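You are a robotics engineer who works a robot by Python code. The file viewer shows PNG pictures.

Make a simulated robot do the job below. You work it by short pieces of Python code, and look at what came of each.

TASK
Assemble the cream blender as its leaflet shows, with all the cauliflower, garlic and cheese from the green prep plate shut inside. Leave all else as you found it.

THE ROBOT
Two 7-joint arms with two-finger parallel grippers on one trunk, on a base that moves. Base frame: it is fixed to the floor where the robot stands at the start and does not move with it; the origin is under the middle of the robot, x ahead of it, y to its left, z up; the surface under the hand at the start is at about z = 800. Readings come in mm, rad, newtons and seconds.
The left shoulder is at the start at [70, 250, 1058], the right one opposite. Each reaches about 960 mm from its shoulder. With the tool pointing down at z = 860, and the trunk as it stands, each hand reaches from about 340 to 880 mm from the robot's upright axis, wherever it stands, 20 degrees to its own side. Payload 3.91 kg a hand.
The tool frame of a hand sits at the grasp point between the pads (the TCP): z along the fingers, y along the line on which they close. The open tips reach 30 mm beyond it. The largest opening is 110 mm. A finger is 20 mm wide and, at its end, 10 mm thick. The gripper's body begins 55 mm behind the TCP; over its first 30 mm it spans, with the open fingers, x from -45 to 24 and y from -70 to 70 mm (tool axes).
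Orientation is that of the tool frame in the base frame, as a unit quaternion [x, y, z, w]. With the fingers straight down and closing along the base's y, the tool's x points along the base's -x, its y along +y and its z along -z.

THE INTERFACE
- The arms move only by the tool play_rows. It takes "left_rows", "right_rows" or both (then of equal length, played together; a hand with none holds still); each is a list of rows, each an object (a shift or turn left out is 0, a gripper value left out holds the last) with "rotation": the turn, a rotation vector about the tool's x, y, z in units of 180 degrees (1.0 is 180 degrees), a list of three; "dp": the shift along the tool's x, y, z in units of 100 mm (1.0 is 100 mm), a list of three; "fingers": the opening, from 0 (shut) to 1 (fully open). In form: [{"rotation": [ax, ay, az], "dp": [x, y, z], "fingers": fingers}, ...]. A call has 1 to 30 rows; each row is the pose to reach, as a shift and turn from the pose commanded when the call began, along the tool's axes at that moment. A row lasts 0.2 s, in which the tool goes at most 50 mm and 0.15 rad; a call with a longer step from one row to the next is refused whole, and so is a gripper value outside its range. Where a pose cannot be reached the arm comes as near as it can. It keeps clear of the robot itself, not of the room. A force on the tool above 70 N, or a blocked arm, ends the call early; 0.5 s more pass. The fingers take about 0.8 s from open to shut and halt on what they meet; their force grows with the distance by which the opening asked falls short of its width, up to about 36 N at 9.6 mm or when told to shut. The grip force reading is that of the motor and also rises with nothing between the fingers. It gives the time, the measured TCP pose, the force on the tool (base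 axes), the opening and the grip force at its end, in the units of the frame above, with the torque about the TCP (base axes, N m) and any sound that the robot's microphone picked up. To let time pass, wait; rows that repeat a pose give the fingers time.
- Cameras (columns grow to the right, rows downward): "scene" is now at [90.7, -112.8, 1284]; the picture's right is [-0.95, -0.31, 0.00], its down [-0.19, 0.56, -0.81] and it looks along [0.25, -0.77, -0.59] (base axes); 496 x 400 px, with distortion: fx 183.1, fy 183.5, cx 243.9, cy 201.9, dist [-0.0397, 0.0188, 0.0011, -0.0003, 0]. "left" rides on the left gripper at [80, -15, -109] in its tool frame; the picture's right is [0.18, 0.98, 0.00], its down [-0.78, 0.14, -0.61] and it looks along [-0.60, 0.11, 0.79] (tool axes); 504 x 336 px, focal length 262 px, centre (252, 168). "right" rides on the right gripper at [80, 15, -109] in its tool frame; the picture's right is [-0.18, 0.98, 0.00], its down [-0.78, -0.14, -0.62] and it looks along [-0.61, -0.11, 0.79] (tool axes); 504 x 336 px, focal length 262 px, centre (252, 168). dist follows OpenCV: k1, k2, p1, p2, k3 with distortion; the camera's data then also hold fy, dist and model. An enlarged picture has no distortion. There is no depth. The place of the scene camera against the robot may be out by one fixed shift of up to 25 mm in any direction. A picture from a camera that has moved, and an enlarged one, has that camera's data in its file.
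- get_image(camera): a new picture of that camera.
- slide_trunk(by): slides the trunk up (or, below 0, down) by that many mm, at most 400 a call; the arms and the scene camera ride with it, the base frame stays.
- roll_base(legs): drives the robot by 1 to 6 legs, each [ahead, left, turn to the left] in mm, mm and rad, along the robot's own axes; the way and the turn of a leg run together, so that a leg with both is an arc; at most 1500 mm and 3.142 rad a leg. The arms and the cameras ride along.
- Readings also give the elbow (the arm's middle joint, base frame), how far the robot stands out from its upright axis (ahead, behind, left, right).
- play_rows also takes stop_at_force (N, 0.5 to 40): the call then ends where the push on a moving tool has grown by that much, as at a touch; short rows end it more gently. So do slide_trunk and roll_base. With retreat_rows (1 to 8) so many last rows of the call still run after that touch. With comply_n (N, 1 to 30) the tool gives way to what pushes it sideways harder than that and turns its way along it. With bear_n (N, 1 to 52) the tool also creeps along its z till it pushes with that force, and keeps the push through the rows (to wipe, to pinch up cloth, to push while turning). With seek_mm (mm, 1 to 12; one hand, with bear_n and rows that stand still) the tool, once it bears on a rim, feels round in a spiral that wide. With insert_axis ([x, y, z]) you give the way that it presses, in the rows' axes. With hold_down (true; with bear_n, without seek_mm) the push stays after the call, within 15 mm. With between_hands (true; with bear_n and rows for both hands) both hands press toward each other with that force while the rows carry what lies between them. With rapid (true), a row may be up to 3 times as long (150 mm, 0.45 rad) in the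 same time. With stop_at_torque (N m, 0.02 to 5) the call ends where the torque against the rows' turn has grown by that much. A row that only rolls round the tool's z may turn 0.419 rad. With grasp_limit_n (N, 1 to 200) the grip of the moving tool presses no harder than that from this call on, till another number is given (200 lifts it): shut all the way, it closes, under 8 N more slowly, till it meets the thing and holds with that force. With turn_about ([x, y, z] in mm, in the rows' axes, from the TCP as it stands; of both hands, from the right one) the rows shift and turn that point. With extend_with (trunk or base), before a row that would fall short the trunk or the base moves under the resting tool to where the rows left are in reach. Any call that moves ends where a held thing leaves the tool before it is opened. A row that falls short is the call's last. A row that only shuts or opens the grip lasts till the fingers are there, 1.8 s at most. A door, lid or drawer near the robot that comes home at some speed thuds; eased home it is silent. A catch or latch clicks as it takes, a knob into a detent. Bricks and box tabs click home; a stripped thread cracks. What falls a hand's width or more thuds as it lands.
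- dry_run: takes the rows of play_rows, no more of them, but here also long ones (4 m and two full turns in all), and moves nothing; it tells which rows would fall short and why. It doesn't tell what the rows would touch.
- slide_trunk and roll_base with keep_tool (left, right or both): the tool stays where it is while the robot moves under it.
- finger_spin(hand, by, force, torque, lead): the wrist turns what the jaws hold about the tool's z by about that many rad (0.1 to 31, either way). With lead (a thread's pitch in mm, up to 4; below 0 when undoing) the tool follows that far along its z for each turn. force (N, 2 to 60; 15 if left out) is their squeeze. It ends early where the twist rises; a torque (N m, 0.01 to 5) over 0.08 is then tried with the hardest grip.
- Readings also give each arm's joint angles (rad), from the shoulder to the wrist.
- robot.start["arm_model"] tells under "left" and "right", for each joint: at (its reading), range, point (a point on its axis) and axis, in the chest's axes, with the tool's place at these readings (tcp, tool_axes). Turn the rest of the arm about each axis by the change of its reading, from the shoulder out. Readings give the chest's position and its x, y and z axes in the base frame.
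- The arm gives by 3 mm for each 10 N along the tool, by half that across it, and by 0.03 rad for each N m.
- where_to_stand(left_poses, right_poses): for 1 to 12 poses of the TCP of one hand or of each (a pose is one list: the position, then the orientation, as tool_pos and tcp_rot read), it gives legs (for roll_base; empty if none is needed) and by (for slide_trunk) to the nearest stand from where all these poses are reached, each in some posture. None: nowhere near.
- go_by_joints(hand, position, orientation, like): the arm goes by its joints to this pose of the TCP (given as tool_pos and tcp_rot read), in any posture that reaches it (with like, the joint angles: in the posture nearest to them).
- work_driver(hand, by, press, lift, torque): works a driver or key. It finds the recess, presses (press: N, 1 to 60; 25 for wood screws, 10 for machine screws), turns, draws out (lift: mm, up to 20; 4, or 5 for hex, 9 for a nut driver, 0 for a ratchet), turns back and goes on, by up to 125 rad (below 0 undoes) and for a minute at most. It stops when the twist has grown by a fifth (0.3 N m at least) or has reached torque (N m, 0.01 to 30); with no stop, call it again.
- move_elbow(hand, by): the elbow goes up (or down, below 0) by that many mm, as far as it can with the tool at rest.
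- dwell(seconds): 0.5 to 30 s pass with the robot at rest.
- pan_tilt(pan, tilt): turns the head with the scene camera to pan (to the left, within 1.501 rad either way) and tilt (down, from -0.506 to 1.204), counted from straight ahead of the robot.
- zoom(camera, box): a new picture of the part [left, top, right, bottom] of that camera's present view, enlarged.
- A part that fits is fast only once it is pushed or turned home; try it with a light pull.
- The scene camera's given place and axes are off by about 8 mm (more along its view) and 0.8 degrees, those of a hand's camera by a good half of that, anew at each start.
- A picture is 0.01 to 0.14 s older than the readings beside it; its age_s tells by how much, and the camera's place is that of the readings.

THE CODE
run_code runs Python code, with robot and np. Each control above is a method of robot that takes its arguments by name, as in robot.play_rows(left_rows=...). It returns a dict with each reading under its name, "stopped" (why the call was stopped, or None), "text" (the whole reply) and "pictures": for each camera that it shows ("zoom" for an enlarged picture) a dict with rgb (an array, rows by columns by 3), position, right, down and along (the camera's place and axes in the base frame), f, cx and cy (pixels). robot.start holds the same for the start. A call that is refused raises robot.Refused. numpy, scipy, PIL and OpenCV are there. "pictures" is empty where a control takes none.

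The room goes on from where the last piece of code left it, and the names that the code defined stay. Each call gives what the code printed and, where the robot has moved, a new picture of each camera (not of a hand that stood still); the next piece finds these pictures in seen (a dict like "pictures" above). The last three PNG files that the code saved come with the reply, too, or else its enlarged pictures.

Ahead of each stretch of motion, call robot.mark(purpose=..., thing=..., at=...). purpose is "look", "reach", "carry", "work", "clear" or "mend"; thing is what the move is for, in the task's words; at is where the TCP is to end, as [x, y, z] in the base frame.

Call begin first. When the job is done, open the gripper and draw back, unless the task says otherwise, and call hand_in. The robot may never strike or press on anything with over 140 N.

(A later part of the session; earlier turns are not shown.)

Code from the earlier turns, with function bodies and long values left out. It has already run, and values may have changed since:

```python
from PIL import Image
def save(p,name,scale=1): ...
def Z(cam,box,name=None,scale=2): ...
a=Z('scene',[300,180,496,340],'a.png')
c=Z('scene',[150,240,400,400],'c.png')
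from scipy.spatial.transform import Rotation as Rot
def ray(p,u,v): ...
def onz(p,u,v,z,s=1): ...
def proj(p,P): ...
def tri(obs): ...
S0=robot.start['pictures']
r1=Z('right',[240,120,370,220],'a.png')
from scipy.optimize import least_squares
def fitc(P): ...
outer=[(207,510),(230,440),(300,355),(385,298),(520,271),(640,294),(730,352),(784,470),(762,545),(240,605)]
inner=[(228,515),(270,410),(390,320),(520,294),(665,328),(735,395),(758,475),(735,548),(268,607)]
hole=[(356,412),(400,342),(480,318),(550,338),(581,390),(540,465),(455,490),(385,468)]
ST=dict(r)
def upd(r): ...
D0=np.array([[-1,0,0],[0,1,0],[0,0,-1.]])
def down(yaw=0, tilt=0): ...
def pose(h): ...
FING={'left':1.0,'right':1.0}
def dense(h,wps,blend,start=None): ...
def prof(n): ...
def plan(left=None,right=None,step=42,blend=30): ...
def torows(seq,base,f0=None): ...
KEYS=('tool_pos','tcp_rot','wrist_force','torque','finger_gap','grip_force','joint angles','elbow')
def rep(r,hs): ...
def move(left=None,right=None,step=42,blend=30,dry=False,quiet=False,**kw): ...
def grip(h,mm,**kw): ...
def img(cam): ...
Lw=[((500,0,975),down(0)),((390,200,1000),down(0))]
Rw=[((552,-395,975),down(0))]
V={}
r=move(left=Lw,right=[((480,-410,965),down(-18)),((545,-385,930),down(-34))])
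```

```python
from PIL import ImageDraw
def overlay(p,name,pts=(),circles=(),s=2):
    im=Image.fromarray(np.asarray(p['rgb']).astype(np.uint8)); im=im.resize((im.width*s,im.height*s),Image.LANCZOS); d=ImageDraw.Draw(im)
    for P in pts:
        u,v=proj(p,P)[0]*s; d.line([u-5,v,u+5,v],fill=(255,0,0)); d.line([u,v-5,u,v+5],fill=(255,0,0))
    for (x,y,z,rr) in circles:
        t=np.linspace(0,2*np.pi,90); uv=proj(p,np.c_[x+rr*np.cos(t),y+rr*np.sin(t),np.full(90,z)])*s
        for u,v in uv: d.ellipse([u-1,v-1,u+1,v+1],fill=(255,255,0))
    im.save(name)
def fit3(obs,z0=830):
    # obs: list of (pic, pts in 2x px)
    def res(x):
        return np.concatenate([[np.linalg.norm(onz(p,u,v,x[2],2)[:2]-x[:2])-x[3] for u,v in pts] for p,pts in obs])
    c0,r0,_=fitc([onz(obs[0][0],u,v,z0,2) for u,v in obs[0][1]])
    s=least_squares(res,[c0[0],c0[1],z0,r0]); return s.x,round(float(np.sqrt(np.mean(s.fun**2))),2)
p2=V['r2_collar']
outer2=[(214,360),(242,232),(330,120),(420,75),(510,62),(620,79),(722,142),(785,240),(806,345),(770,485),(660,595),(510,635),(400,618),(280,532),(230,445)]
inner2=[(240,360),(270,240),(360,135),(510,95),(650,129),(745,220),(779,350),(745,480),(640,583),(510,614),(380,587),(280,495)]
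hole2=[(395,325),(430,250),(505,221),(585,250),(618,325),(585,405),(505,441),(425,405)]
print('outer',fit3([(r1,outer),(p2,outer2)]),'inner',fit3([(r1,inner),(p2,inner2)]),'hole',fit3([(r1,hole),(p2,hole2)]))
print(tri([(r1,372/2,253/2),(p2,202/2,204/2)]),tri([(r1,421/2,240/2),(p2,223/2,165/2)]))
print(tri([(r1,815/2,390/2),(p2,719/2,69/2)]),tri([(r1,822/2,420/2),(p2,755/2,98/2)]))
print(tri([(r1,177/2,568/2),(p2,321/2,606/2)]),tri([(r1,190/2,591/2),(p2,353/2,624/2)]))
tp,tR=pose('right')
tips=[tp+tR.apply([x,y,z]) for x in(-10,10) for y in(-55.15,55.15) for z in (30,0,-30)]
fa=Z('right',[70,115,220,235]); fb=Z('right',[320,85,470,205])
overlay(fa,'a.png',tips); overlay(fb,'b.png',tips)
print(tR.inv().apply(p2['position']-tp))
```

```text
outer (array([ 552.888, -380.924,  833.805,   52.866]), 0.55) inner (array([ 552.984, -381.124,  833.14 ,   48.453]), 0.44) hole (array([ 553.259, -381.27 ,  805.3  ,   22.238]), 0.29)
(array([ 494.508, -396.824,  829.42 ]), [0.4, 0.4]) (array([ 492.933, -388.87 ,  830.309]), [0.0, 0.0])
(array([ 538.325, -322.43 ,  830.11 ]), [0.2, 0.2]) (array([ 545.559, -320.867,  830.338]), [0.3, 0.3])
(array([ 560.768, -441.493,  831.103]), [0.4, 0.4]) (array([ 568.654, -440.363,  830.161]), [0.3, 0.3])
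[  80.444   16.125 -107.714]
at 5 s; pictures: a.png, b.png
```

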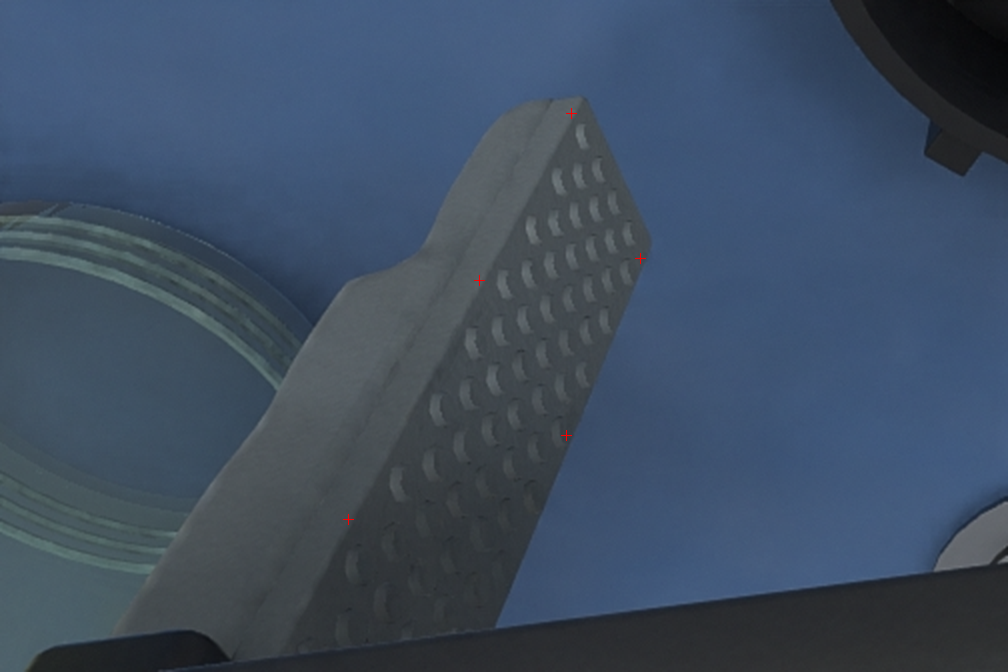

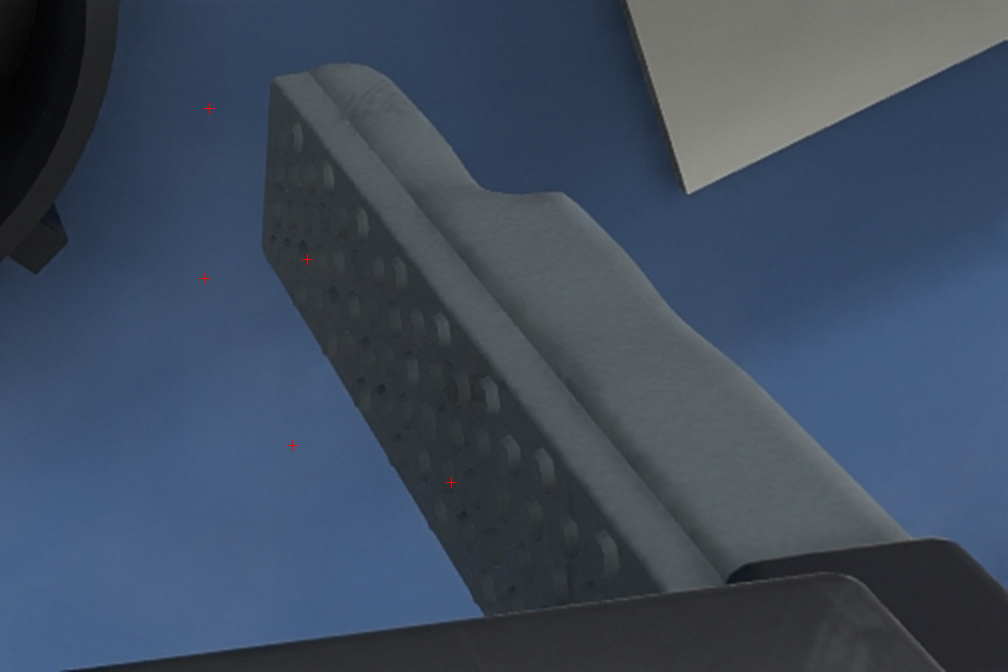

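```python
def corr(p,x):
    q=dict(p); R=np.array([p['right'],p['down'],p['along']],float)
    q['position']=np.array(p['position'],float)+R.T@x[:3]
    R2=Rot.from_rotvec(np.radians(x[3:6])).as_matrix()@R
    q['right'],q['down'],q['along']=R2; return q
def perp(p,u,v,X):
    o,d=ray(p,u,v); e=(X-o)-d*((X-o)@d); return e
def linedist(p,u,v,A,dirn):
    o,d=ray(p,u,v); n=np.cross(d,dirn); return (A-o)@n/np.linalg.norm(n)
for i in range(3):
    rr=robot.get_image(camera='right'); print(rr['text'][:200], rr['pictures']['right']['position'])
ribm=[((372,253),(202,204)),((421,240),(223,165)),((815,390),(719,69)),((822,420),(755,98)),((177,568),(321,606)),((190,591),(353,624))]
FT=dict(tp=tp,tR=tR,fa=fa,fb=fb)
def res_fing(x):
    tp,tR=FT['tp'],FT['tR']
    tp=FT['fa']['position']-tR.apply([80.2,15.2,-109])
    A,B=corr(FT['fa'],x),corr(FT['fb'],x); g=55.15+x[6]; w=10+x[7]; o=[]
    T=lambda *v: tp+tR.apply(v)
    for p,u,v,X in[(A,585,96,T(w,-g,30)),(A,653,243,T(-w,-g,30)),(B,271,79,T(w,g,30)),(B,262,247,T(-w,g,30))]: o+=list(perp(p,u/2,v/2,X)/0.4)
    zt=tR.apply([0,0,1])
    for p,u,v,X in[(A,497,625,T(-w,-g,30)),(B,665,590,T(w,g,30)),(B,484,614,T(-w,g,30))]: o.append(linedist(p,u/2,v/2,X,zt)/0.4)
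    return np.r_[o,x[:3]/3,x[3:6]/0.3,x[6]/1,x[7]/0.5]
def res_r(x):
    A,B=corr(r1,x),corr(p2,x);o=[]
    for m,n in ribm:
        oo,d=ray(B,n[0]/2,n[1]/2); o.append(linedist(A,m[0]/2,m[1]/2,oo,d)/1.5)
    return np.r_[res_fing(x),o]
s=least_squares(res_r,np.zeros(8)); print(s.x,s.fun); CR=s.x.copy()
A,B=corr(r1,CR),corr(p2,CR)
print('outer',fit3([(A,outer),(B,outer2)]),'inner',fit3([(A,inner),(B,inner2)]),'hole',fit3([(A,hole),(B,hole2)]))
for m,n in ribm: print(tri([(A,m[0]/2,m[1]/2),(B,n[0]/2,n[1]/2)]))
for zz in (828,834): print(fitc([onz(B,u,v,zz,2) for u,v in outer2]))
```

```text
taken [ 486.2 -325.  1040.4]
taken [ 486.2 -325.  1040.4]
taken [ 486.2 -325.  1040.4]
[-3.258  1.04   4.874 -0.08  -0.132 -0.152  0.929 -0.291] [-0.147  0.208 -0.166 -0.392  0.195 -0.252 -0.114  0.089 -0.069  0.415 -0.626  0.349 -0.066 -0.194  0.063 -1.086  0.347  1.625 -0.266 -0.439 -0.507
  0.929 -0.582  0.534  0.026  0.288  0.365  0.647  0.422]
outer (array([ 552.606, -384.399,  833.73 ,   52.069]), 0.54) inner (array([ 552.682, -384.588,  833.113,   47.717]), 0.45) hole (array([ 552.984, -384.666,  805.659,   21.907]), 0.29)
(array([ 495.101, -400.03 ,  829.347]), [0.4, 0.4])
(array([ 493.551, -392.191,  830.265]), [0.0, 0.0])
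(array([ 538.216, -326.793,  830.473]), [0.2, 0.2])
(array([ 545.333, -325.262,  830.714]), [0.3, 0.3])
(array([ 560.334, -444.116,  830.864]), [0.5, 0.5])
(array([ 568.102, -443.005,  829.945]), [0.3, 0.3])
(array([ 554.375, -385.729]), np.float64(53.6), 0.24)
(array([ 552.434, -384.132]), np.float64(52.06), 0.23)
at 5 s; pictures: none, as the robot has not moved
```

```python
V['s2_col']=Z('scene',[315,195,390,260])
V['s2_lh']=Z('scene',[40,235,160,320])
lp,lR=pose('left')
tipsL=[lp+lR.apply([x,y,30]) for x in(-10,10) for y in(-56,56)]
tipsR=[tp+tR.apply([x,y,30]) for x in(-10,10) for y in(-56,56)]
overlay(V['s2_col'],'a.png',tipsR,[(552.6,-384.5,833.5,52.06)])
overlay(V['s2_lh'],'b.png',tipsL)
save(V['r0_base'],'c.png',2)
```

```text
at 5 s; pictures: a.png, b.png, c.png
```

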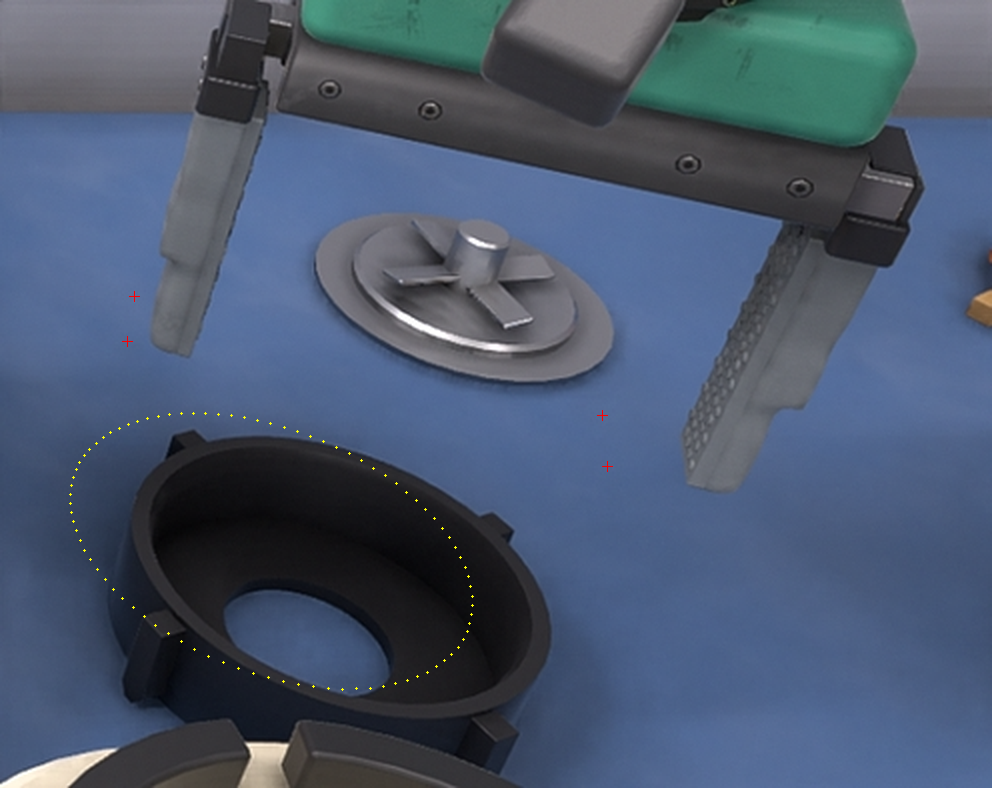

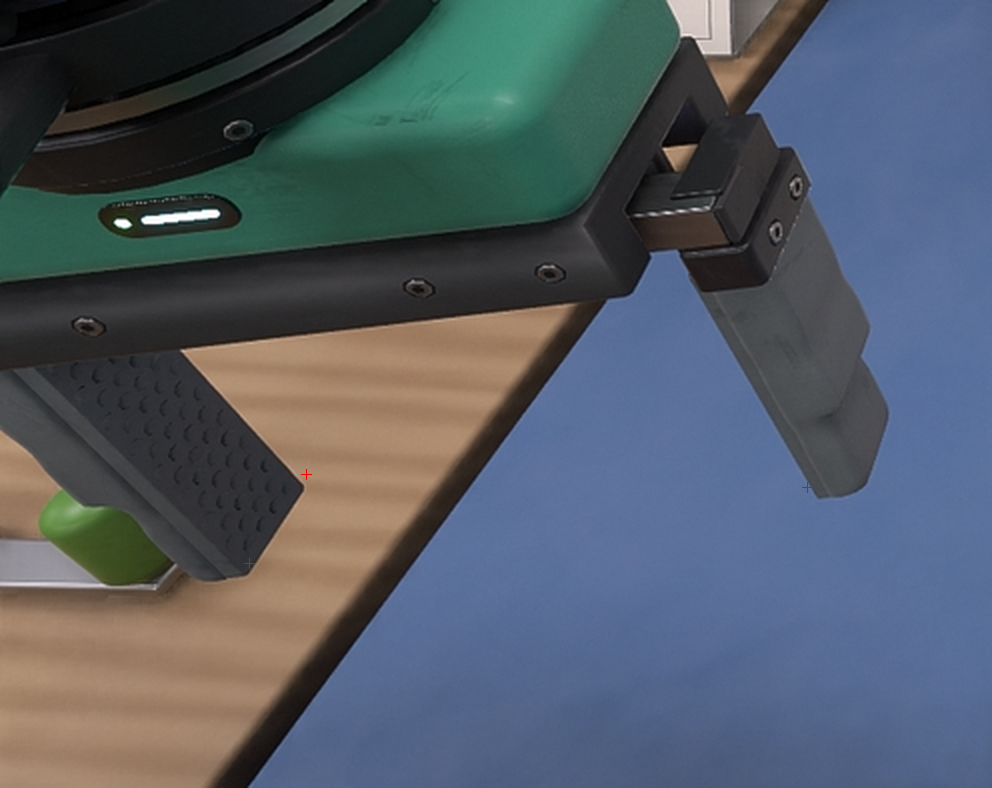

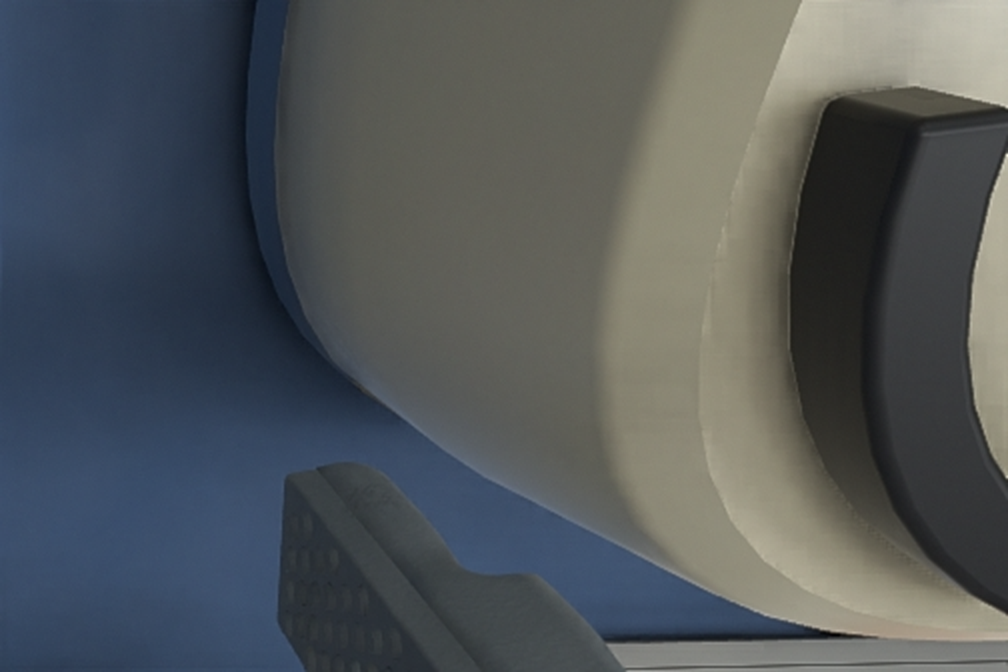

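```python
colS=[(131,530),(150,478),(205,442),(270,437),(380,460),(480,515),(535,578),(551,630),(530,688),(470,714),(400,717),(280,692),(185,632),(145,580)]
sb=V['s2_base']
ring_in=[(254,297),(255,235),(285,175),(335,140),(392,123),(443,125),(520,145),(620,195),(710,255),(765,308),(800,363),(820,440),(815,510),(770,572),(690,594),(618,593),(520,567),(420,512),(330,432),(273,354)]
ring_out=[(212,297),(215,210),(250,147),(310,110),(378,96),(436,97),(530,115),(640,172),(740,245),(802,305),(843,365),(875,465),(862,555),(800,622),(716,641),(638,641),(510,610),(400,548),(300,455),(236,356)]
def res_s(x):
    A=corr(V['s2_col'],x);B=corr(V['s2_lh'],x);o=[]
    g=56;w=9.7
    for u,v,X in[(190,357,(w,g,30)),(687,486,(w,-g,30)),(680,437,(-w,-g,30))]: o+=list(perp(A,u/2,v/2,tp+tR.apply(X))/1)
    for u,v,X in[(248,576,(w,g,30)),(305,488,(-w,g,30)),(818,499,(w,-g,30))]: o+=list(perp(B,u/2,v/2,lp+lR.apply(X))/1)
    o+=[(np.linalg.norm(onz(A,u,v,833.5,2)[:2]-[552.6,-384.5])-52.06)/2 for u,v in colS]
    return np.r_[o,x[:3]/15,x[3:6]/0.6]
s=least_squares(res_s,np.zeros(6));CS=s.x.copy();print(CS,s.fun)
A=corr(V['s2_col'],CS); print('collar by scene',fitc([onz(A,u,v,833.5,2) for u,v in colS]))
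SB=corr(sb,CS); RB=corr(V['r0_base'],CR)
print('ring corner top',tri([(SB,802/2,306/2),(RB,918/2,126/2)]),'bottom',tri([(SB,782/2,343/2),(RB,831/2,99/2)]),'bottom inner',tri([(SB,748/2,342/2),(RB,915/2,87/2)]))
for zz in (945,950,955,960): print(zz,fitc([onz(SB,u,v,zz,2) for u,v in ring_in]),fitc([onz(SB,u,v,zz,2) for u,v in ring_out]),onz(SB,506,368,zz-12,2))
print('blade hub top',[onz(A,483,235,zz,2) for zz in (820,825,830)])
bl=[(314,265),(335,228),(400,212),(520,236),(590,282),(613,330),(590,367),(520,382),(430,365),(350,320)]
print(fitc([onz(A,u,v,803,2) for u,v in bl]))
```

```text
[-3.449  4.874  9.248 -0.761  0.706  0.103] [-0.199  0.176 -0.356 -0.573 -0.194 -0.292 -0.446 -0.391  0.028  0.04  -0.015  0.013  0.137 -0.156 -0.04  -0.447  0.285 -0.147 -0.134 -0.724 -0.173
 -0.26   0.218  0.782  0.662  0.544  0.687  0.199 -0.022  1.099  1.106  0.488 -0.23   0.325  0.617 -1.268  1.177  0.172]
collar by scene (array([ 551.769, -384.642]), np.float64(52.68), 0.86)
ring corner top (array([ 361.251, -311.909,  941.006]), [0.8, 0.8]) bottom (array([ 360.734, -311.929,  928.864]), [0.7, 0.7]) bottom inner (array([ 361.348, -304.433,  929.314]), [1.0, 1.0])
945 (array([ 362.501, -246.928]), np.float64(52.81), 0.77) (array([ 362.698, -246.915]), np.float64(61.53), 0.55) [ 362.268 -247.053  933.   ]
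950 (array([ 359.695, -243.447]), np.float64(52.02), 0.76) (array([ 359.889, -243.434]), np.float64(60.6), 0.54) [ 359.563 -243.691  938.   ]
955 (array([ 356.889, -239.965]), np.float64(51.23), 0.74) (array([ 357.08 , -239.953]), np.float64(59.68), 0.53) [ 356.858 -240.329  943.   ]
960 (array([ 354.083, -236.484]), np.float64(50.43), 0.73) (array([ 354.271, -236.472]), np.float64(58.75), 0.53) [ 354.153 -236.967  948.   ]
blade hub top [array([ 697.974, -533.286,  820.   ]), array([ 692.269, -527.627,  825.   ]), array([ 686.564, -521.968,  830.   ])]
(array([ 689.283, -525.389]), np.float64(45.96), 0.79)
at 5 s; pictures: none, as the robot has not moved
```

```python
robot.mark(purpose="reach",thing="blender collar",at=[552.5,-384.5,847])
r=move(right=[((552.5,-384.5,870),down(-34))],step=30)
p=corr(Z('right',[140,40,390,207]),CR); V['r3']=p
tp3,tR3=pose('right')
print(tR3.inv().apply(img('right')['position']-tp3))
overlay(p,'a.png',[tp3+tR3.apply([x,y,30]) for x in(-9.7,9.7) for y in(-56,56)],[(552.5,-384.5,833.5,52.06)])
```

```text
right t 6.2 {'tool_pos': [553.3, -383.4, 868.0], 'tcp_rot': [0.292, 0.956, 0.001, -0.001], 'wrist_force': [-1.3, 0.1, 0.6], 'torque': [-0.03, 0.0, -0.02], 'finger_gap': 110.3, 'grip_force': 0.2, 'joint angles': [-0.719, 2.347, 0.356, 1.848, 2.059, -0.974, 1.136], 'elbow': [270.6, -532.3, 1259.3]}
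  STOP: None ["right joints allow a turn about the tool's z of: [1.92, -4.189]"]
[  82.582   14.391 -111.075]
at 6 s; pictures: scene, right, a.png
```

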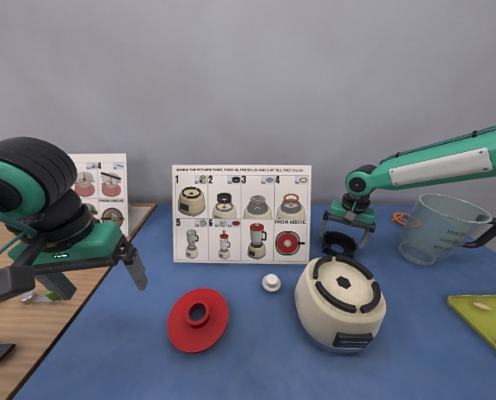

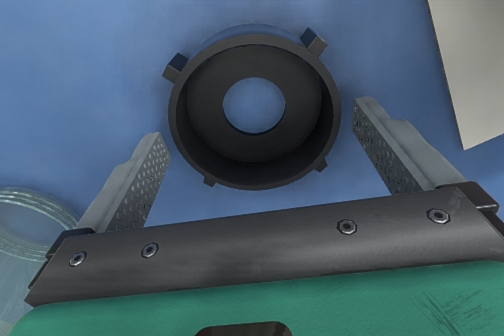

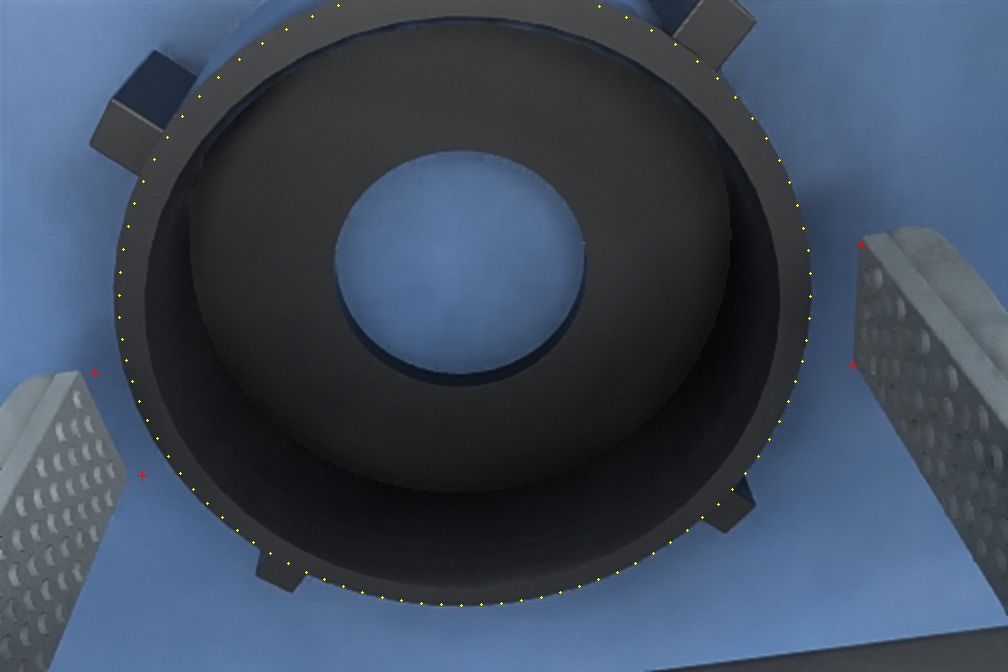

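```python
def axes_of(p,R): return R.inv().apply(np.array([p['right'],p['down'],p['along']]))
def orth(M):
    U,_,Vt=np.linalg.svd(M); return U@Vt
AX={'right':orth(axes_of(S0['right'],Rot.from_quat(robot.start['right_tcp_rot']))+axes_of(V['r2_full'],tR)+axes_of(img('right'),tR3)),
    'left':orth(axes_of(S0['left'],Rot.from_quat(robot.start['left_tcp_rot']))+axes_of(V['l2_full'],lR))}
print(AX, axes_of(V['r2_full'],tR))
CP={'right':np.array([80.2,15.2,-109]),'left':np.array([80.2,-15.2,-109])}
CC={'right':CR,'left':np.zeros(8),'scene':CS}
def tcam(p,h,x=None):
    q=dict(p);q['position']=CP[h];q['right'],q['down'],q['along']=AX[h]; return corr(q,CC[h] if x is None else x)
def wcam(p,h,ps=None,x=None):
    q=tcam(p,h,x); P,R=ps if ps is not None else pose(h)
    q['position']=P+R.apply(q['position'])
    for k in('right','down','along'): q[k]=R.apply(q[k])
    q['pose']=(P.copy(),R); q['hand']=h
    return q
def res_fing2(x):
    A,B=tcam(FT['fa'],'right',x),tcam(FT['fb'],'right',x); g=55.15+x[6]; w=10+x[7]; o=[]
    T=lambda *v: np.array(v,float)
    for p,u,v,X in[(A,585,96,T(w,-g,30)),(A,653,243,T(-w,-g,30)),(B,271,79,T(w,g,30)),(B,262,247,T(-w,g,30))]: o+=list(perp(p,u/2,v/2,X)/0.4)
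    for p,u,v,X in[(A,497,625,T(-w,-g,30)),(B,665,590,T(w,g,30)),(B,484,614,T(-w,g,30))]: o.append(linedist(p,u/2,v/2,X,np.array([0,0,1.]))/0.4)
    return np.r_[o,x[:3]/3,x[3:6]/0.3,x[6]/1,x[7]/0.5]
CC['right']=least_squares(res_fing2,np.zeros(8)).x; print(CC['right'])
CMD={'right':(np.array([553.0,-384.2,868.0]),down(-34)),'left':(np.array([389.3,200.4,1000.2]),down(0))}
def pose(h): return CMD[h][0].copy(),CMD[h][1]
def meas(h): return np.array(ST[h+'_tool_pos'],float),Rot.from_quat(ST[h+'_tcp_rot'])
def meas2(h):
    P,R=meas(h); p=img(h)
    R2=Rot.from_matrix(orth(np.array([p['right'],p['down'],p['along']]).T@AX[h])); Rm=Rot.concatenate([R,R2]).mean()
    return (P+p['position']-Rm.apply(CP[h]))/2,Rm
def blendpose(h,g,m=None):
    P,R=meas(h) if m is None else m; p0,R0=CMD[h]
    CMD[h]=(p0+g*(P-p0),R0*Rot.from_rotvec(g*(R0.inv()*R).as_rotvec()))
def yawof(R):
    v=R.apply([-1,0,0]); return np.degrees(np.arctan2(v[1],v[0]))
def rep(r,hs):
    for h in hs:
        R=Rot.from_quat(r[h+'_tcp_rot'])
        print(h,'t',r.get('t'),'yaw %.1f'%yawof(R),'zax',R.apply([0,0,1]),{k:r.get(h+'_'+k) for k in KEYS if k!='tcp_rot'},'cmd',CMD[h][0].round(1))
    skip=('t:','trunk','robot x','stands','chest','head')+tuple(h+'_'+k+':' for h in('left','right') for k in KEYS)
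    ex=[l for l in r['text'].split('\n') if l and not l.startswith(skip)]
    if r.get('stopped') or ex: print('  stopped:',r.get('stopped'),ex)
def move(left=None,right=None,step=42,blend=30,dry=False,quiet=False,gain=0.25,**kw):
    out,n=plan(left,right,step,blend)
    if dry:
        idx=np.unique(np.linspace(0,n-1,min(n,30)).round().astype(int))
        r=robot.dry_run(**{h+'_rows':torows([out[h][i] for i in idx],pose(h)) for h in out}); print(n,'rows;',r['text']); return r
    return playseq(out,quiet,gain,**kw)
def playseq(out,quiet=False,gain=0.25,**kw):
    n=len(list(out.values())[0])
    for i in range(0,n,30):
        r=upd(robot.play_rows(**{h+'_rows':torows(out[h][i:i+30],pose(h),FING[h]) for h in out},**kw))
        for h in out:
            e=out[h][min(i+29,n-1)]; CMD[h]=(e[0].copy(),e[1]); FING[h]=e[2]
        if r['stopped']:break
    for h in out:
        if r['stopped'] or np.linalg.norm(meas(h)[0]-CMD[h][0])>6: blendpose(h,1,meas2(h))
        else: blendpose(h,gain)
    if not quiet or r['stopped']: rep(r,out.keys())
    return r
def ZW(cam,box,name=None,scale=2):
    p=Z(cam,box,name,scale)
    return corr(p,CC['scene']) if cam=='scene' else wcam(p,cam)
o3=[(113,300),(138,176),(165,131),(250,38),(717,68),(780,155),(811,285),(775,440),(700,518),(600,578),(460,606),(310,575),(180,482),(130,395)]
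pw=wcam(V['r3'],'right')
for zz in (832,833.5,835): 
    cc=fitc([onz(pw,u,v,zz,2) for u,v in o3]); print(zz,cc,down(-34).inv().apply(np.r_[cc[0],zz]-pose('right')[0]))
print([onz(pw,u,v,830.3,2) for u,v in [(101,122),(746,12),(275,584),(740,519)]])
```

```text
{'right': array([[-0.179,  0.984, -0.   ],
       [-0.775, -0.141, -0.616],
       [-0.607, -0.11 ,  0.787]]), 'left': array([[ 0.178,  0.984,  0.001],
       [-0.776,  0.141, -0.615],
       [-0.605,  0.109,  0.789]])} [[-0.18   0.984 -0.002]
 [-0.775 -0.143 -0.615]
 [-0.606 -0.109  0.788]]
[-2.815  0.926  3.92  -0.064  0.02  -0.307  1.292 -0.23 ]
832 (array([ 553.696, -385.417]), np.float64(52.67), 0.33) [-1.258 -0.62  36.   ]
833.5 (array([ 553.081, -384.844]), np.float64(52.11), 0.33) [-0.427 -0.488 34.5  ]
835 (array([ 552.466, -384.271]), np.float64(51.56), 0.33) [ 0.403 -0.357 33.   ]
[array([ 494.972, -396.078,  830.3  ]), array([ 544.506, -326.379,  830.3  ]), array([ 564.566, -443.821,  830.3  ]), array([ 611.924, -374.451,  830.3  ])]
at 6 s; pictures: none, as the robot has not moved
```

```python
r=move(right=[((553,-384.8,847),down(-34))],step=12,stop_at_force=6)
if not r['stopped']:
    r=grip('right',0,grasp_limit_n=25)
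    V['r4']=ZW('right',[130,20,400,230],'a.png')
```

```text
right t 7.7 yaw -34.0 zax [-0.001  0.002 -1.   ] {'tool_pos': [552.2, -383.9, 847.1], 'wrist_force': [0.3, 0.4, -0.1], 'torque': [0.02, 0.02, 0.01], 'finger_gap': 110.3, 'grip_force': 0.2, 'joint angles': [-0.766, 2.353, 0.351, 1.845, 2.035, -0.93, 1.15], 'elbow': [283.8, -528.3, 1252.3]} cmd [ 552.8 -384.6  847. ]
  stopped: None ["right joints allow a turn about the tool's z of: [1.92, -4.189]"]
right t 8.7 yaw -34.2 zax [ 0.002  0.001 -1.   ] {'tool_pos': [552.2, -384.1, 847.3], 'wrist_force': [0.2, 0.8, -0.1], 'torque': [-0.01, -0.04, -0.01], 'finger_gap': 104.2, 'grip_force': 21.8, 'joint angles': [-0.764, 2.353, 0.349, 1.847, 2.033, -0.927, 1.155], 'elbow': [285.0, -530.6, 1253.4]} cmd [ 552.8 -384.6  847. ]
  stopped: None ['left_mean force: [-0.23, 0.3, -0.01]', 'right_mean force: [-0.25, 0.21, -0.09]', "right joints allow a turn about the tool's z of: [1.92, -4.189]"]
at 9 s; pictures: scene, right, a.png
```

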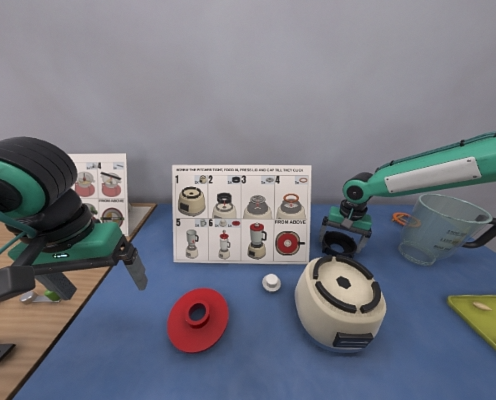

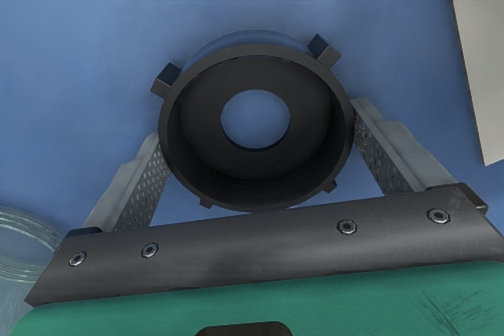

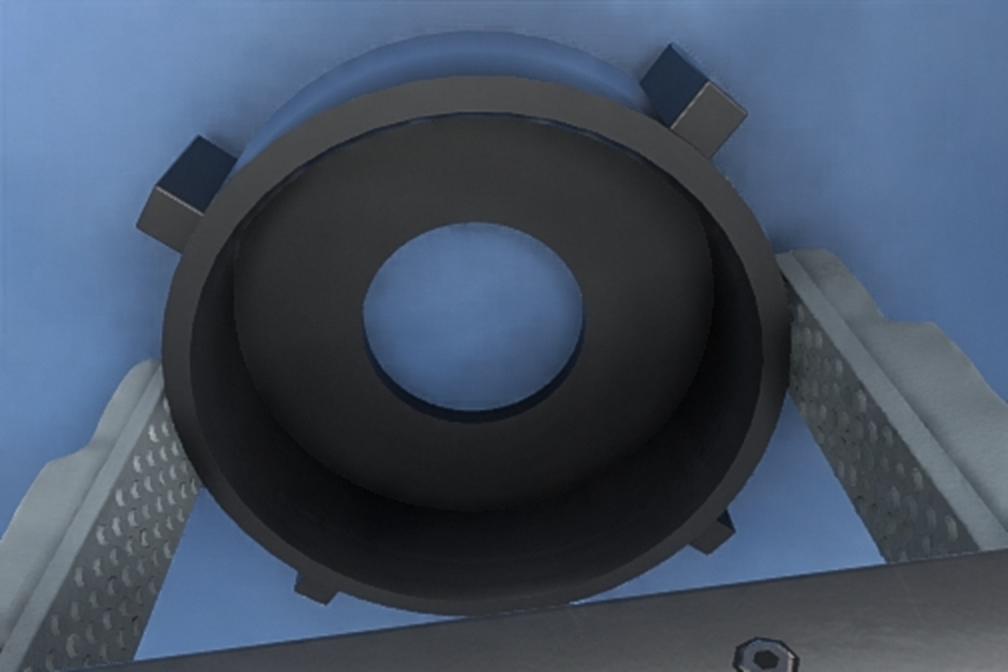

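```python
sl=[((385,109),(440,111)),((783,306),(822,364)),((703,617),(628,617)),((255,355),(233,297))]
SP=np.array([(onz(SB,*m,941,2)+onz(SB,*n,941,2))/2 for m,n in sl]); print(SP,[np.linalg.norm(onz(SB,*m,941,2)-onz(SB,*n,941,2)) for m,n in sl])
def ang4(P):
    d=P[:,:2]-P[:,:2].mean(0); return np.degrees(np.angle(np.exp(4j*np.arctan2(d[:,1],d[:,0])).mean())/4)
RP=np.array([onz(V['r4'],u,v,830.3,2) for u,v in [(146,207),(728,98),(722,543),(310,596)]])
print(ang4(SP),SP.mean(0),ang4(RP),RP.mean(0))
YW=-34+ang4(SP)-ang4(RP); print(YW)
w=[((553,-385,900),None),((505,-350,1020),down(-38)),((385,-264,1020),down(YW+2)),((364.5,-249.3,1002),down(YW))]
move(right=w,dry=True)
robot.mark(purpose="carry",thing="blender collar",at=[364.5,-249.3,976.5])
r=move(right=w)
V['r5']=ZW('right',[110,0,410,200],'a.png')
V['s5']=ZW('scene',[295,225,400,325],'b.png')
```

```text
[[ 422.155 -258.953  941.   ]
 [ 356.15  -307.261  941.   ]
 [ 308.38  -241.293  941.   ]
 [ 374.685 -192.955  941.   ]] [np.float64(12.75554690374545), np.float64(13.327826554480927), np.float64(13.646590479896545), np.float64(13.476482886490576)]
-9.016714552776635 [ 365.343 -250.115  941.   ] 10.67499503358721 [ 553.801 -385.255  830.3  ]
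-53.69170958636384
11 rows; every row is in reach
right t 11.4 yaw -54.1 zax [ 0.004  0.003 -1.   ] {'tool_pos': [364.0, -249.6, 1003.6], 'wrist_force': [1.3, -0.6, -0.4], 'torque': [0.0, -0.01, 0.02], 'finger_gap': 104.2, 'grip_force': 21.7, 'joint angles': [-0.271, 2.325, 0.562, 2.388, 2.217, -1.178, 1.95], 'elbow': [165.5, -536.9, 1323.8]} cmd [ 364.4 -249.4 1002.4]
  stopped: None ["right joints allow a turn about the tool's z of: [1.222, -5.236]"]
at 11 s; pictures: scene, right, a.png, b.png
```

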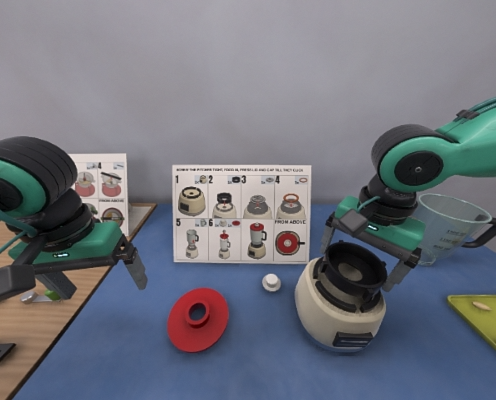

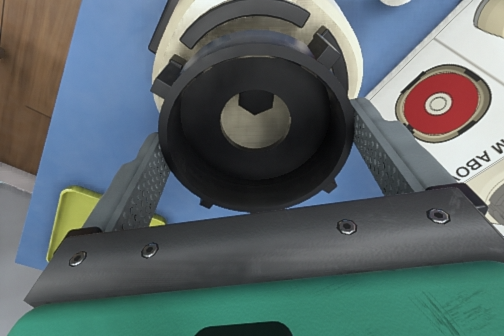

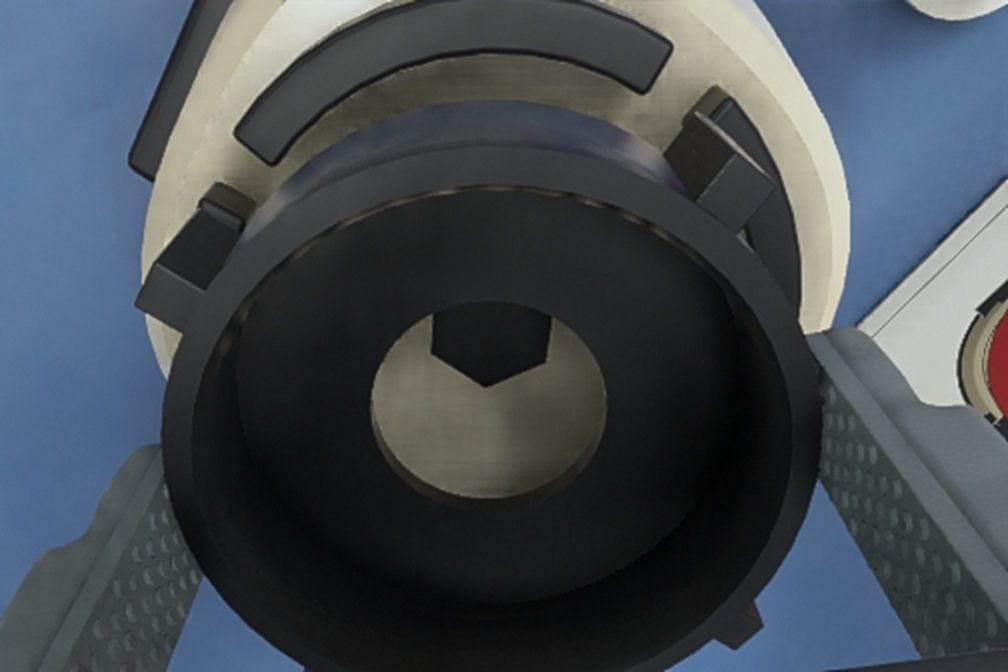

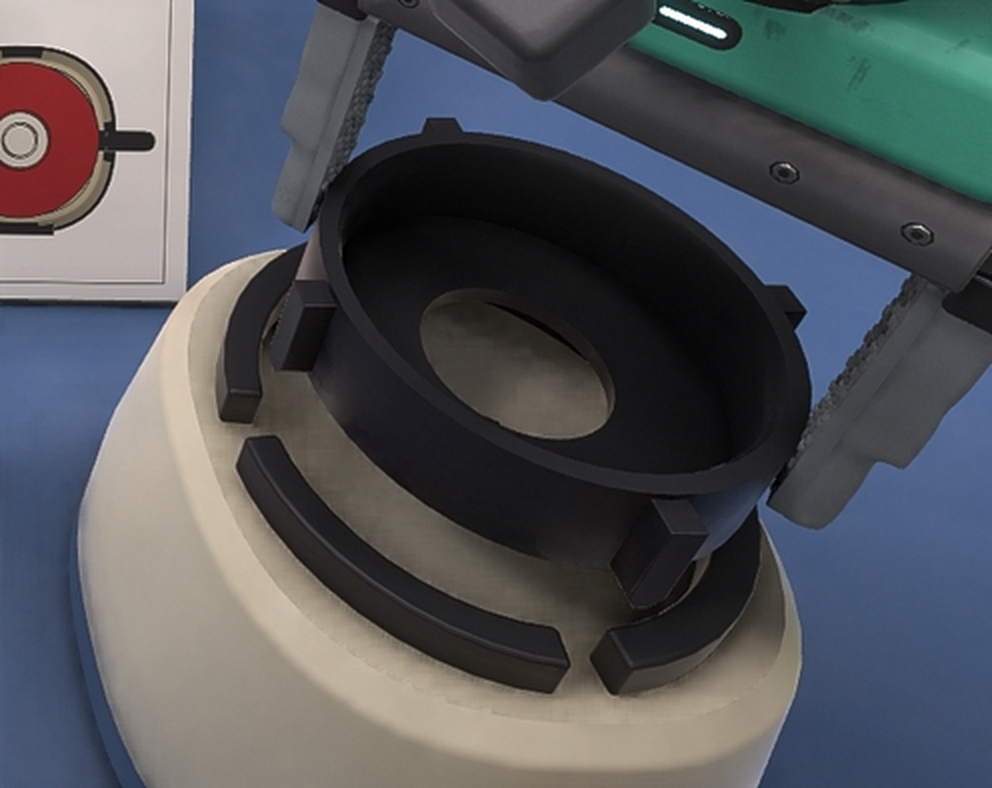

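```python
p=V['r5']; q=V['s5']
arc_in=[(273,165),(320,118),(400,68),(495,53),(570,62),(645,93)]
arc_out=[(236,132),(290,68),(380,7),(600,8),(674,45)]
col5=[(162,440),(183,335),(205,292),(290,202),(400,153),(500,144),(620,165),(700,205),(790,305),(820,420),(800,530),(755,600),(240,620),(180,530)]
for zz in (939,941,943):
    def rs(c): return np.r_[[np.linalg.norm(onz(p,u,v,zz,2)[:2]-c)-53.3 for u,v in arc_in],[np.linalg.norm(onz(p,u,v,zz,2)[:2]-c)-62.3 for u,v in arc_out]]
    s=least_squares(rs,[364,-249]); print(zz,s.x,s.fun.std(),fitc([onz(p,u,v,zz,2) for u,v in arc_in]))
    print('   hex',np.array([onz(p,u,v,zz-11.5,2) for u,v in [(433,313),(552,318),(431,352),(547,363)]]).mean(0))
print('collar',fitc([onz(p,u,v,1002.4-13.5,2) for u,v in col5]))
print('slots',onz(p,243,170,941,2),onz(p,680,85,941,2))
cs=[(319,235),(335,178),(420,132),(520,139),(640,187),(760,282),(811,395),(785,460),(700,492),(600,489),(480,440),(370,350)]
print('collar by scene',fitc([onz(q,u,v,988.9,2) for u,v in cs]))
print(tri([(p,273/2,163/2),(SB,618/2,593/2)]),tri([(p,645/2,92/2),(SB,273/2,354/2)]))
```

```text
939 [ 364.85  -246.922] 0.3650176233823524 (array([ 365.763, -248.261]), np.float64(54.92), 0.17)
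   hex [ 365.536 -249.138  927.5  ]
941 [ 364.856 -246.747] 0.40985554449668016 (array([ 365.318, -247.455]), np.float64(54.27), 0.17)
   hex [ 365.122 -248.374  929.5  ]
943 [ 364.862 -246.57 ] 0.46515873739003205 (array([ 364.874, -246.649]), np.float64(53.62), 0.17)
   hex [ 364.708 -247.609  931.5  ]
collar (array([ 364.758, -249.878]), np.float64(52.6), 0.24)
slots [ 308.704 -234.821  941.   ] [ 371.802 -189.54   941.   ]
collar by scene (array([ 367.505, -254.6  ]), np.float64(52.82), 0.38)
(array([ 312.644, -231.569,  944.699]), [1.5, 1.5]) (array([ 365.407, -192.962,  945.866]), [0.6, 0.6])
at 11 s; pictures: none, as the robot has not moved
```

```python
for (u,v),(u2,v2) in [((227,391),(212,297)),((243,440),(236,356)),((569,660),(638,641)),((632,666),(716,641)),((261,392),(254,297)),((275,437),(273,354)),((555,628),(618,593)),((613,632),(690,594))]:
    print(onz(q,u,v,941,2)-onz(SB,u2,v2,941,2))
print(tri([(p,273/2,163/2),(q,555/2,628/2)]),tri([(p,645/2,92/2),(q,275/2,437/2)]))
print('rib',tri([(p,154/2,264/2),(q,668/2,535/2)]),tri([(p,738/2,150/2),(q,301/2,305/2)]))
print(q['position'],SB['position'],q['along'],SB['along'])
```

```text
[0.26  0.131 0.   ]
[-0.094  1.187  0.   ]
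[ 1.476 -0.848  0.   ]
[ 0.279 -0.105  0.   ]
[-0.033  0.193  0.   ]
[0.192 0.416 0.   ]
[ 0.149 -0.408  0.   ]
[-0.511  0.021  0.   ]
(array([ 312.62 , -231.515,  945.21 ]), [1.6, 1.6]) (array([ 365.674, -192.888,  945.409]), [0.4, 0.4])
rib (array([ 306.665, -235.912,  992.016]), [1.3, 1.3]) (array([ 368.092, -189.183,  994.858]), [0.1, 0.1])
[ 175.023  -15.024 1277.345] [ 175.818  -15.32  1277.642] [ 0.824 -0.113 -0.555] [ 0.824 -0.113 -0.556]
at 11 s; pictures: none, as the robot has not moved
```

```python
r=move(right=[((364.6,-247.0,994),None),((364.6,-247.0,970),None)],step=8,blend=2,stop_at_force=5)
V['r6']=ZW('right',[110,0,410,200],'a.png')
V['s6']=ZW('scene',[295,225,400,325],'b.png')
```

```text
right t 13.3 yaw -54.1 zax [ 0.004  0.003 -1.   ] {'tool_pos': [364.7, -245.9, 971.4], 'wrist_force': [-0.8, -1.1, 1.9], 'torque': [-0.09, 0.08, 0.02], 'finger_gap': 104.2, 'grip_force': 22.0, 'joint angles': [-0.335, 2.351, 0.529, 2.423, 2.138, -1.086, 1.995], 'elbow': [183.5, -525.9, 1326.2]} cmd [ 364.6 -246.7  970.4]
  stopped: None ["right joints allow a turn about the tool's z of: [1.047, -5.236]"]
at 13 s; pictures: scene, right, a.png, b.png
```

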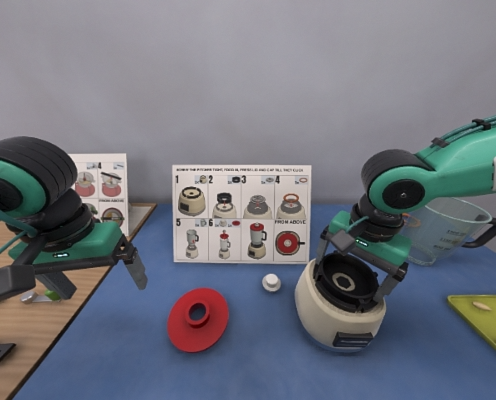

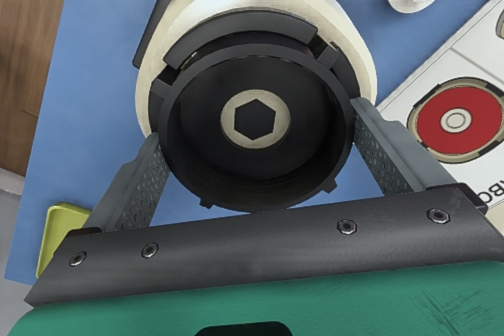

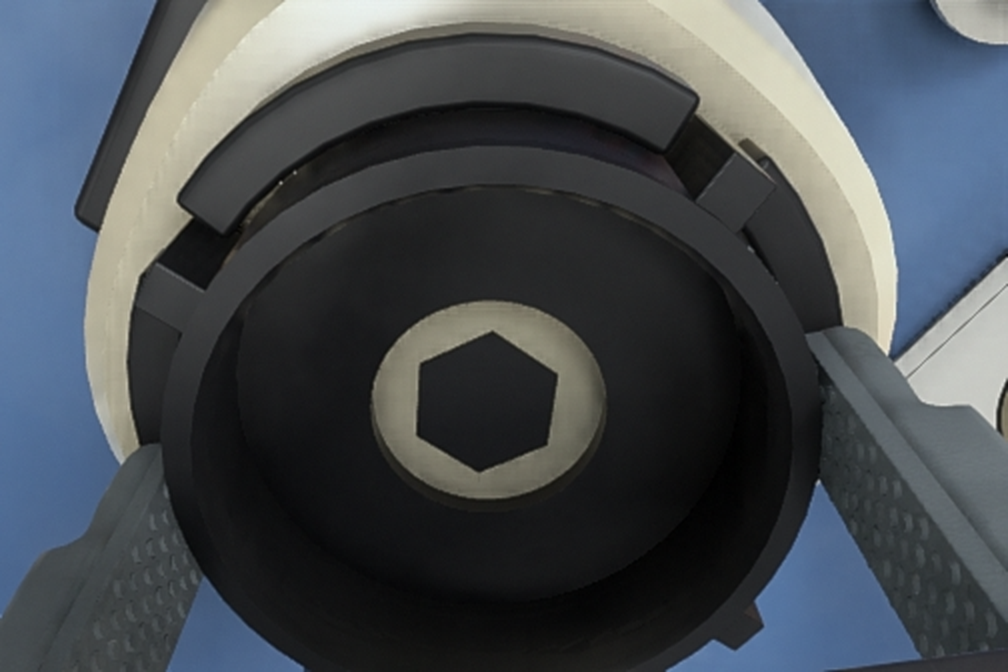

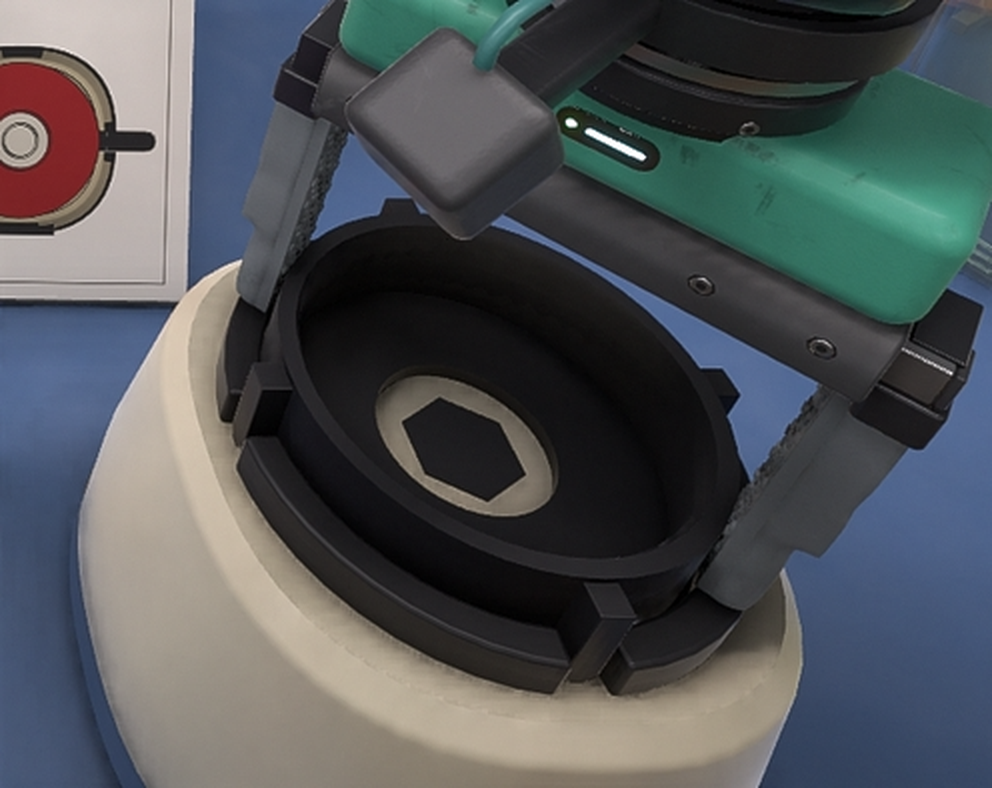

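```python
J=corr(V['s2_right'],CS)
jtop=[(514,178),(530,153),(585,142),(680,151),(800,188),(900,243),(944,297),(920,318),(860,324),(760,310),(650,277),(560,228)]
jbot=[(386,485),(410,525),(470,563),(550,583),(595,577)]
print('jug bottom',fitc([onz(J,u,v,803,2) for u,v in jbot]))
for zz in (970,980,990,1000): print(zz,fitc([onz(J,u,v,zz,2) for u,v in jtop]))
rg=[(353,280),(365,263),(400,258),(450,270),(500,295),(526,325),(505,344),(440,338),(385,315)]
for zz in (815,825): print('ring',fitc([onz(J,u,v,zz,2) for u,v in rg]))
A=corr(V['s2_col'],CS); print([onz(A,u,v,814,2)-[689.3,-525.4,0] for u,v in [(390,276),(517,322),(552,268),(420,222)]])
robot.mark(purpose="clear",thing="blender collar",at=[364.6,-247,1020])
r=grip('right',110)
w=[((364.6,-247,1025),None,110),((560,-410,1010),down(-42),60),((680,-518,915),down(-37),45)]
move(right=w,dry=True)
```

```text
jug bottom (array([ 488.933, -622.913]), np.float64(45.36), 1.2)
970 (array([ 518.632, -677.853]), np.float64(76.25), 2.39)
980 (array([ 507.489, -656.317]), np.float64(73.77), 2.31)
990 (array([ 496.345, -634.781]), np.float64(71.29), 2.23)
1000 (array([ 485.202, -613.245]), np.float64(68.82), 2.16)
ring (array([ 641.745, -737.683]), np.float64(45.91), 0.77)
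ring (array([ 631.674, -722.069]), np.float64(44.92), 0.76)
[array([ -0.58 ,  30.126, 814.   ]), array([-28.649,   3.436, 814.   ]), array([ -4.518, -26.201, 814.   ]), array([ 25.444,   2.227, 814.   ])]
right t 13.9 yaw -53.9 zax [ 0.  0. -1.] {'tool_pos': [364.5, -246.7, 971.2], 'wrist_force': [0.1, 0.3, -0.4], 'torque': [-0.01, 0.02, 0.0], 'finger_gap': 110.0, 'grip_force': 0.1, 'joint angles': [-0.337, 2.353, 0.529, 2.424, 2.136, -1.084, 1.997], 'elbow': [181.8, -527.3, 1324.0]} cmd [ 364.6 -246.7  970.4]
  stopped: None ['left_mean force: [0.13, -0.11, -0.14]', 'right_mean force: [0.04, -0.1, 0.91]', "right joints allow a turn about the tool's z of: [1.047, -5.236]"]
14 rows; every row is in reach
at 14 s; pictures: scene, right
```

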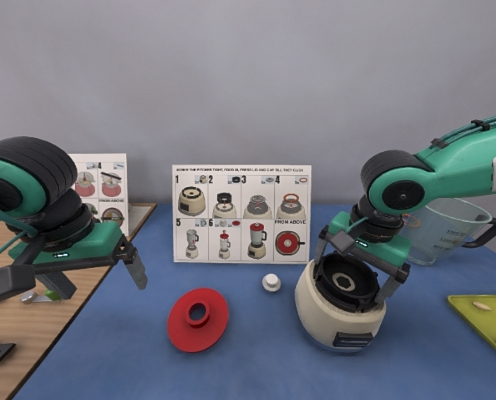

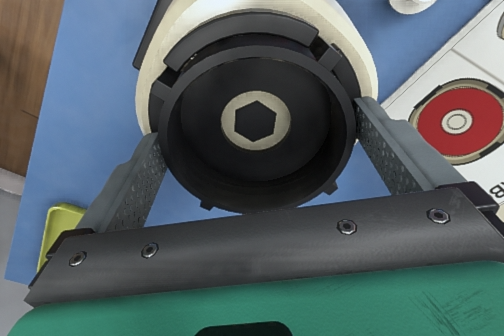

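```python
V['r7']=ZW('right',[110,20,410,220])
robot.mark(purpose="reach",thing="blender blade unit",at=[689,-525,848])
w=[((364.6,-247,1025),None,110),((560,-410,1010),down(-48),60),((686,-522,905),down(-45),40)]
r=move(right=w)
V['r8']=ZW('right',[160,20,350,147],'a.png'); V['r8_full']=wcam(img('right'),'right')
V['s8']=ZW('scene',[295,235,400,335],'b.png')
V['s8b']=ZW('scene',[320,175,430,245],'c.png')
```

```text
right t 17.9 yaw -45.2 zax [ 0.007  0.006 -1.   ] {'tool_pos': [685.3, -520.9, 904.6], 'wrist_force': [0.5, -0.6, 0.5], 'torque': [0.02, 0.0, 0.01], 'finger_gap': 39.0, 'grip_force': 0.0, 'joint angles': [-1.007, 2.347, 0.583, 1.15, 2.183, -1.26, 0.85], 'elbow': [322.9, -531.0, 1199.4]} cmd [ 685.8 -521.7  904.9]
  stopped: None ["right joints allow a turn about the tool's z of: [2.269, -3.84]"]
at 18 s; pictures: scene, right, a.png, b.png, c.png
```

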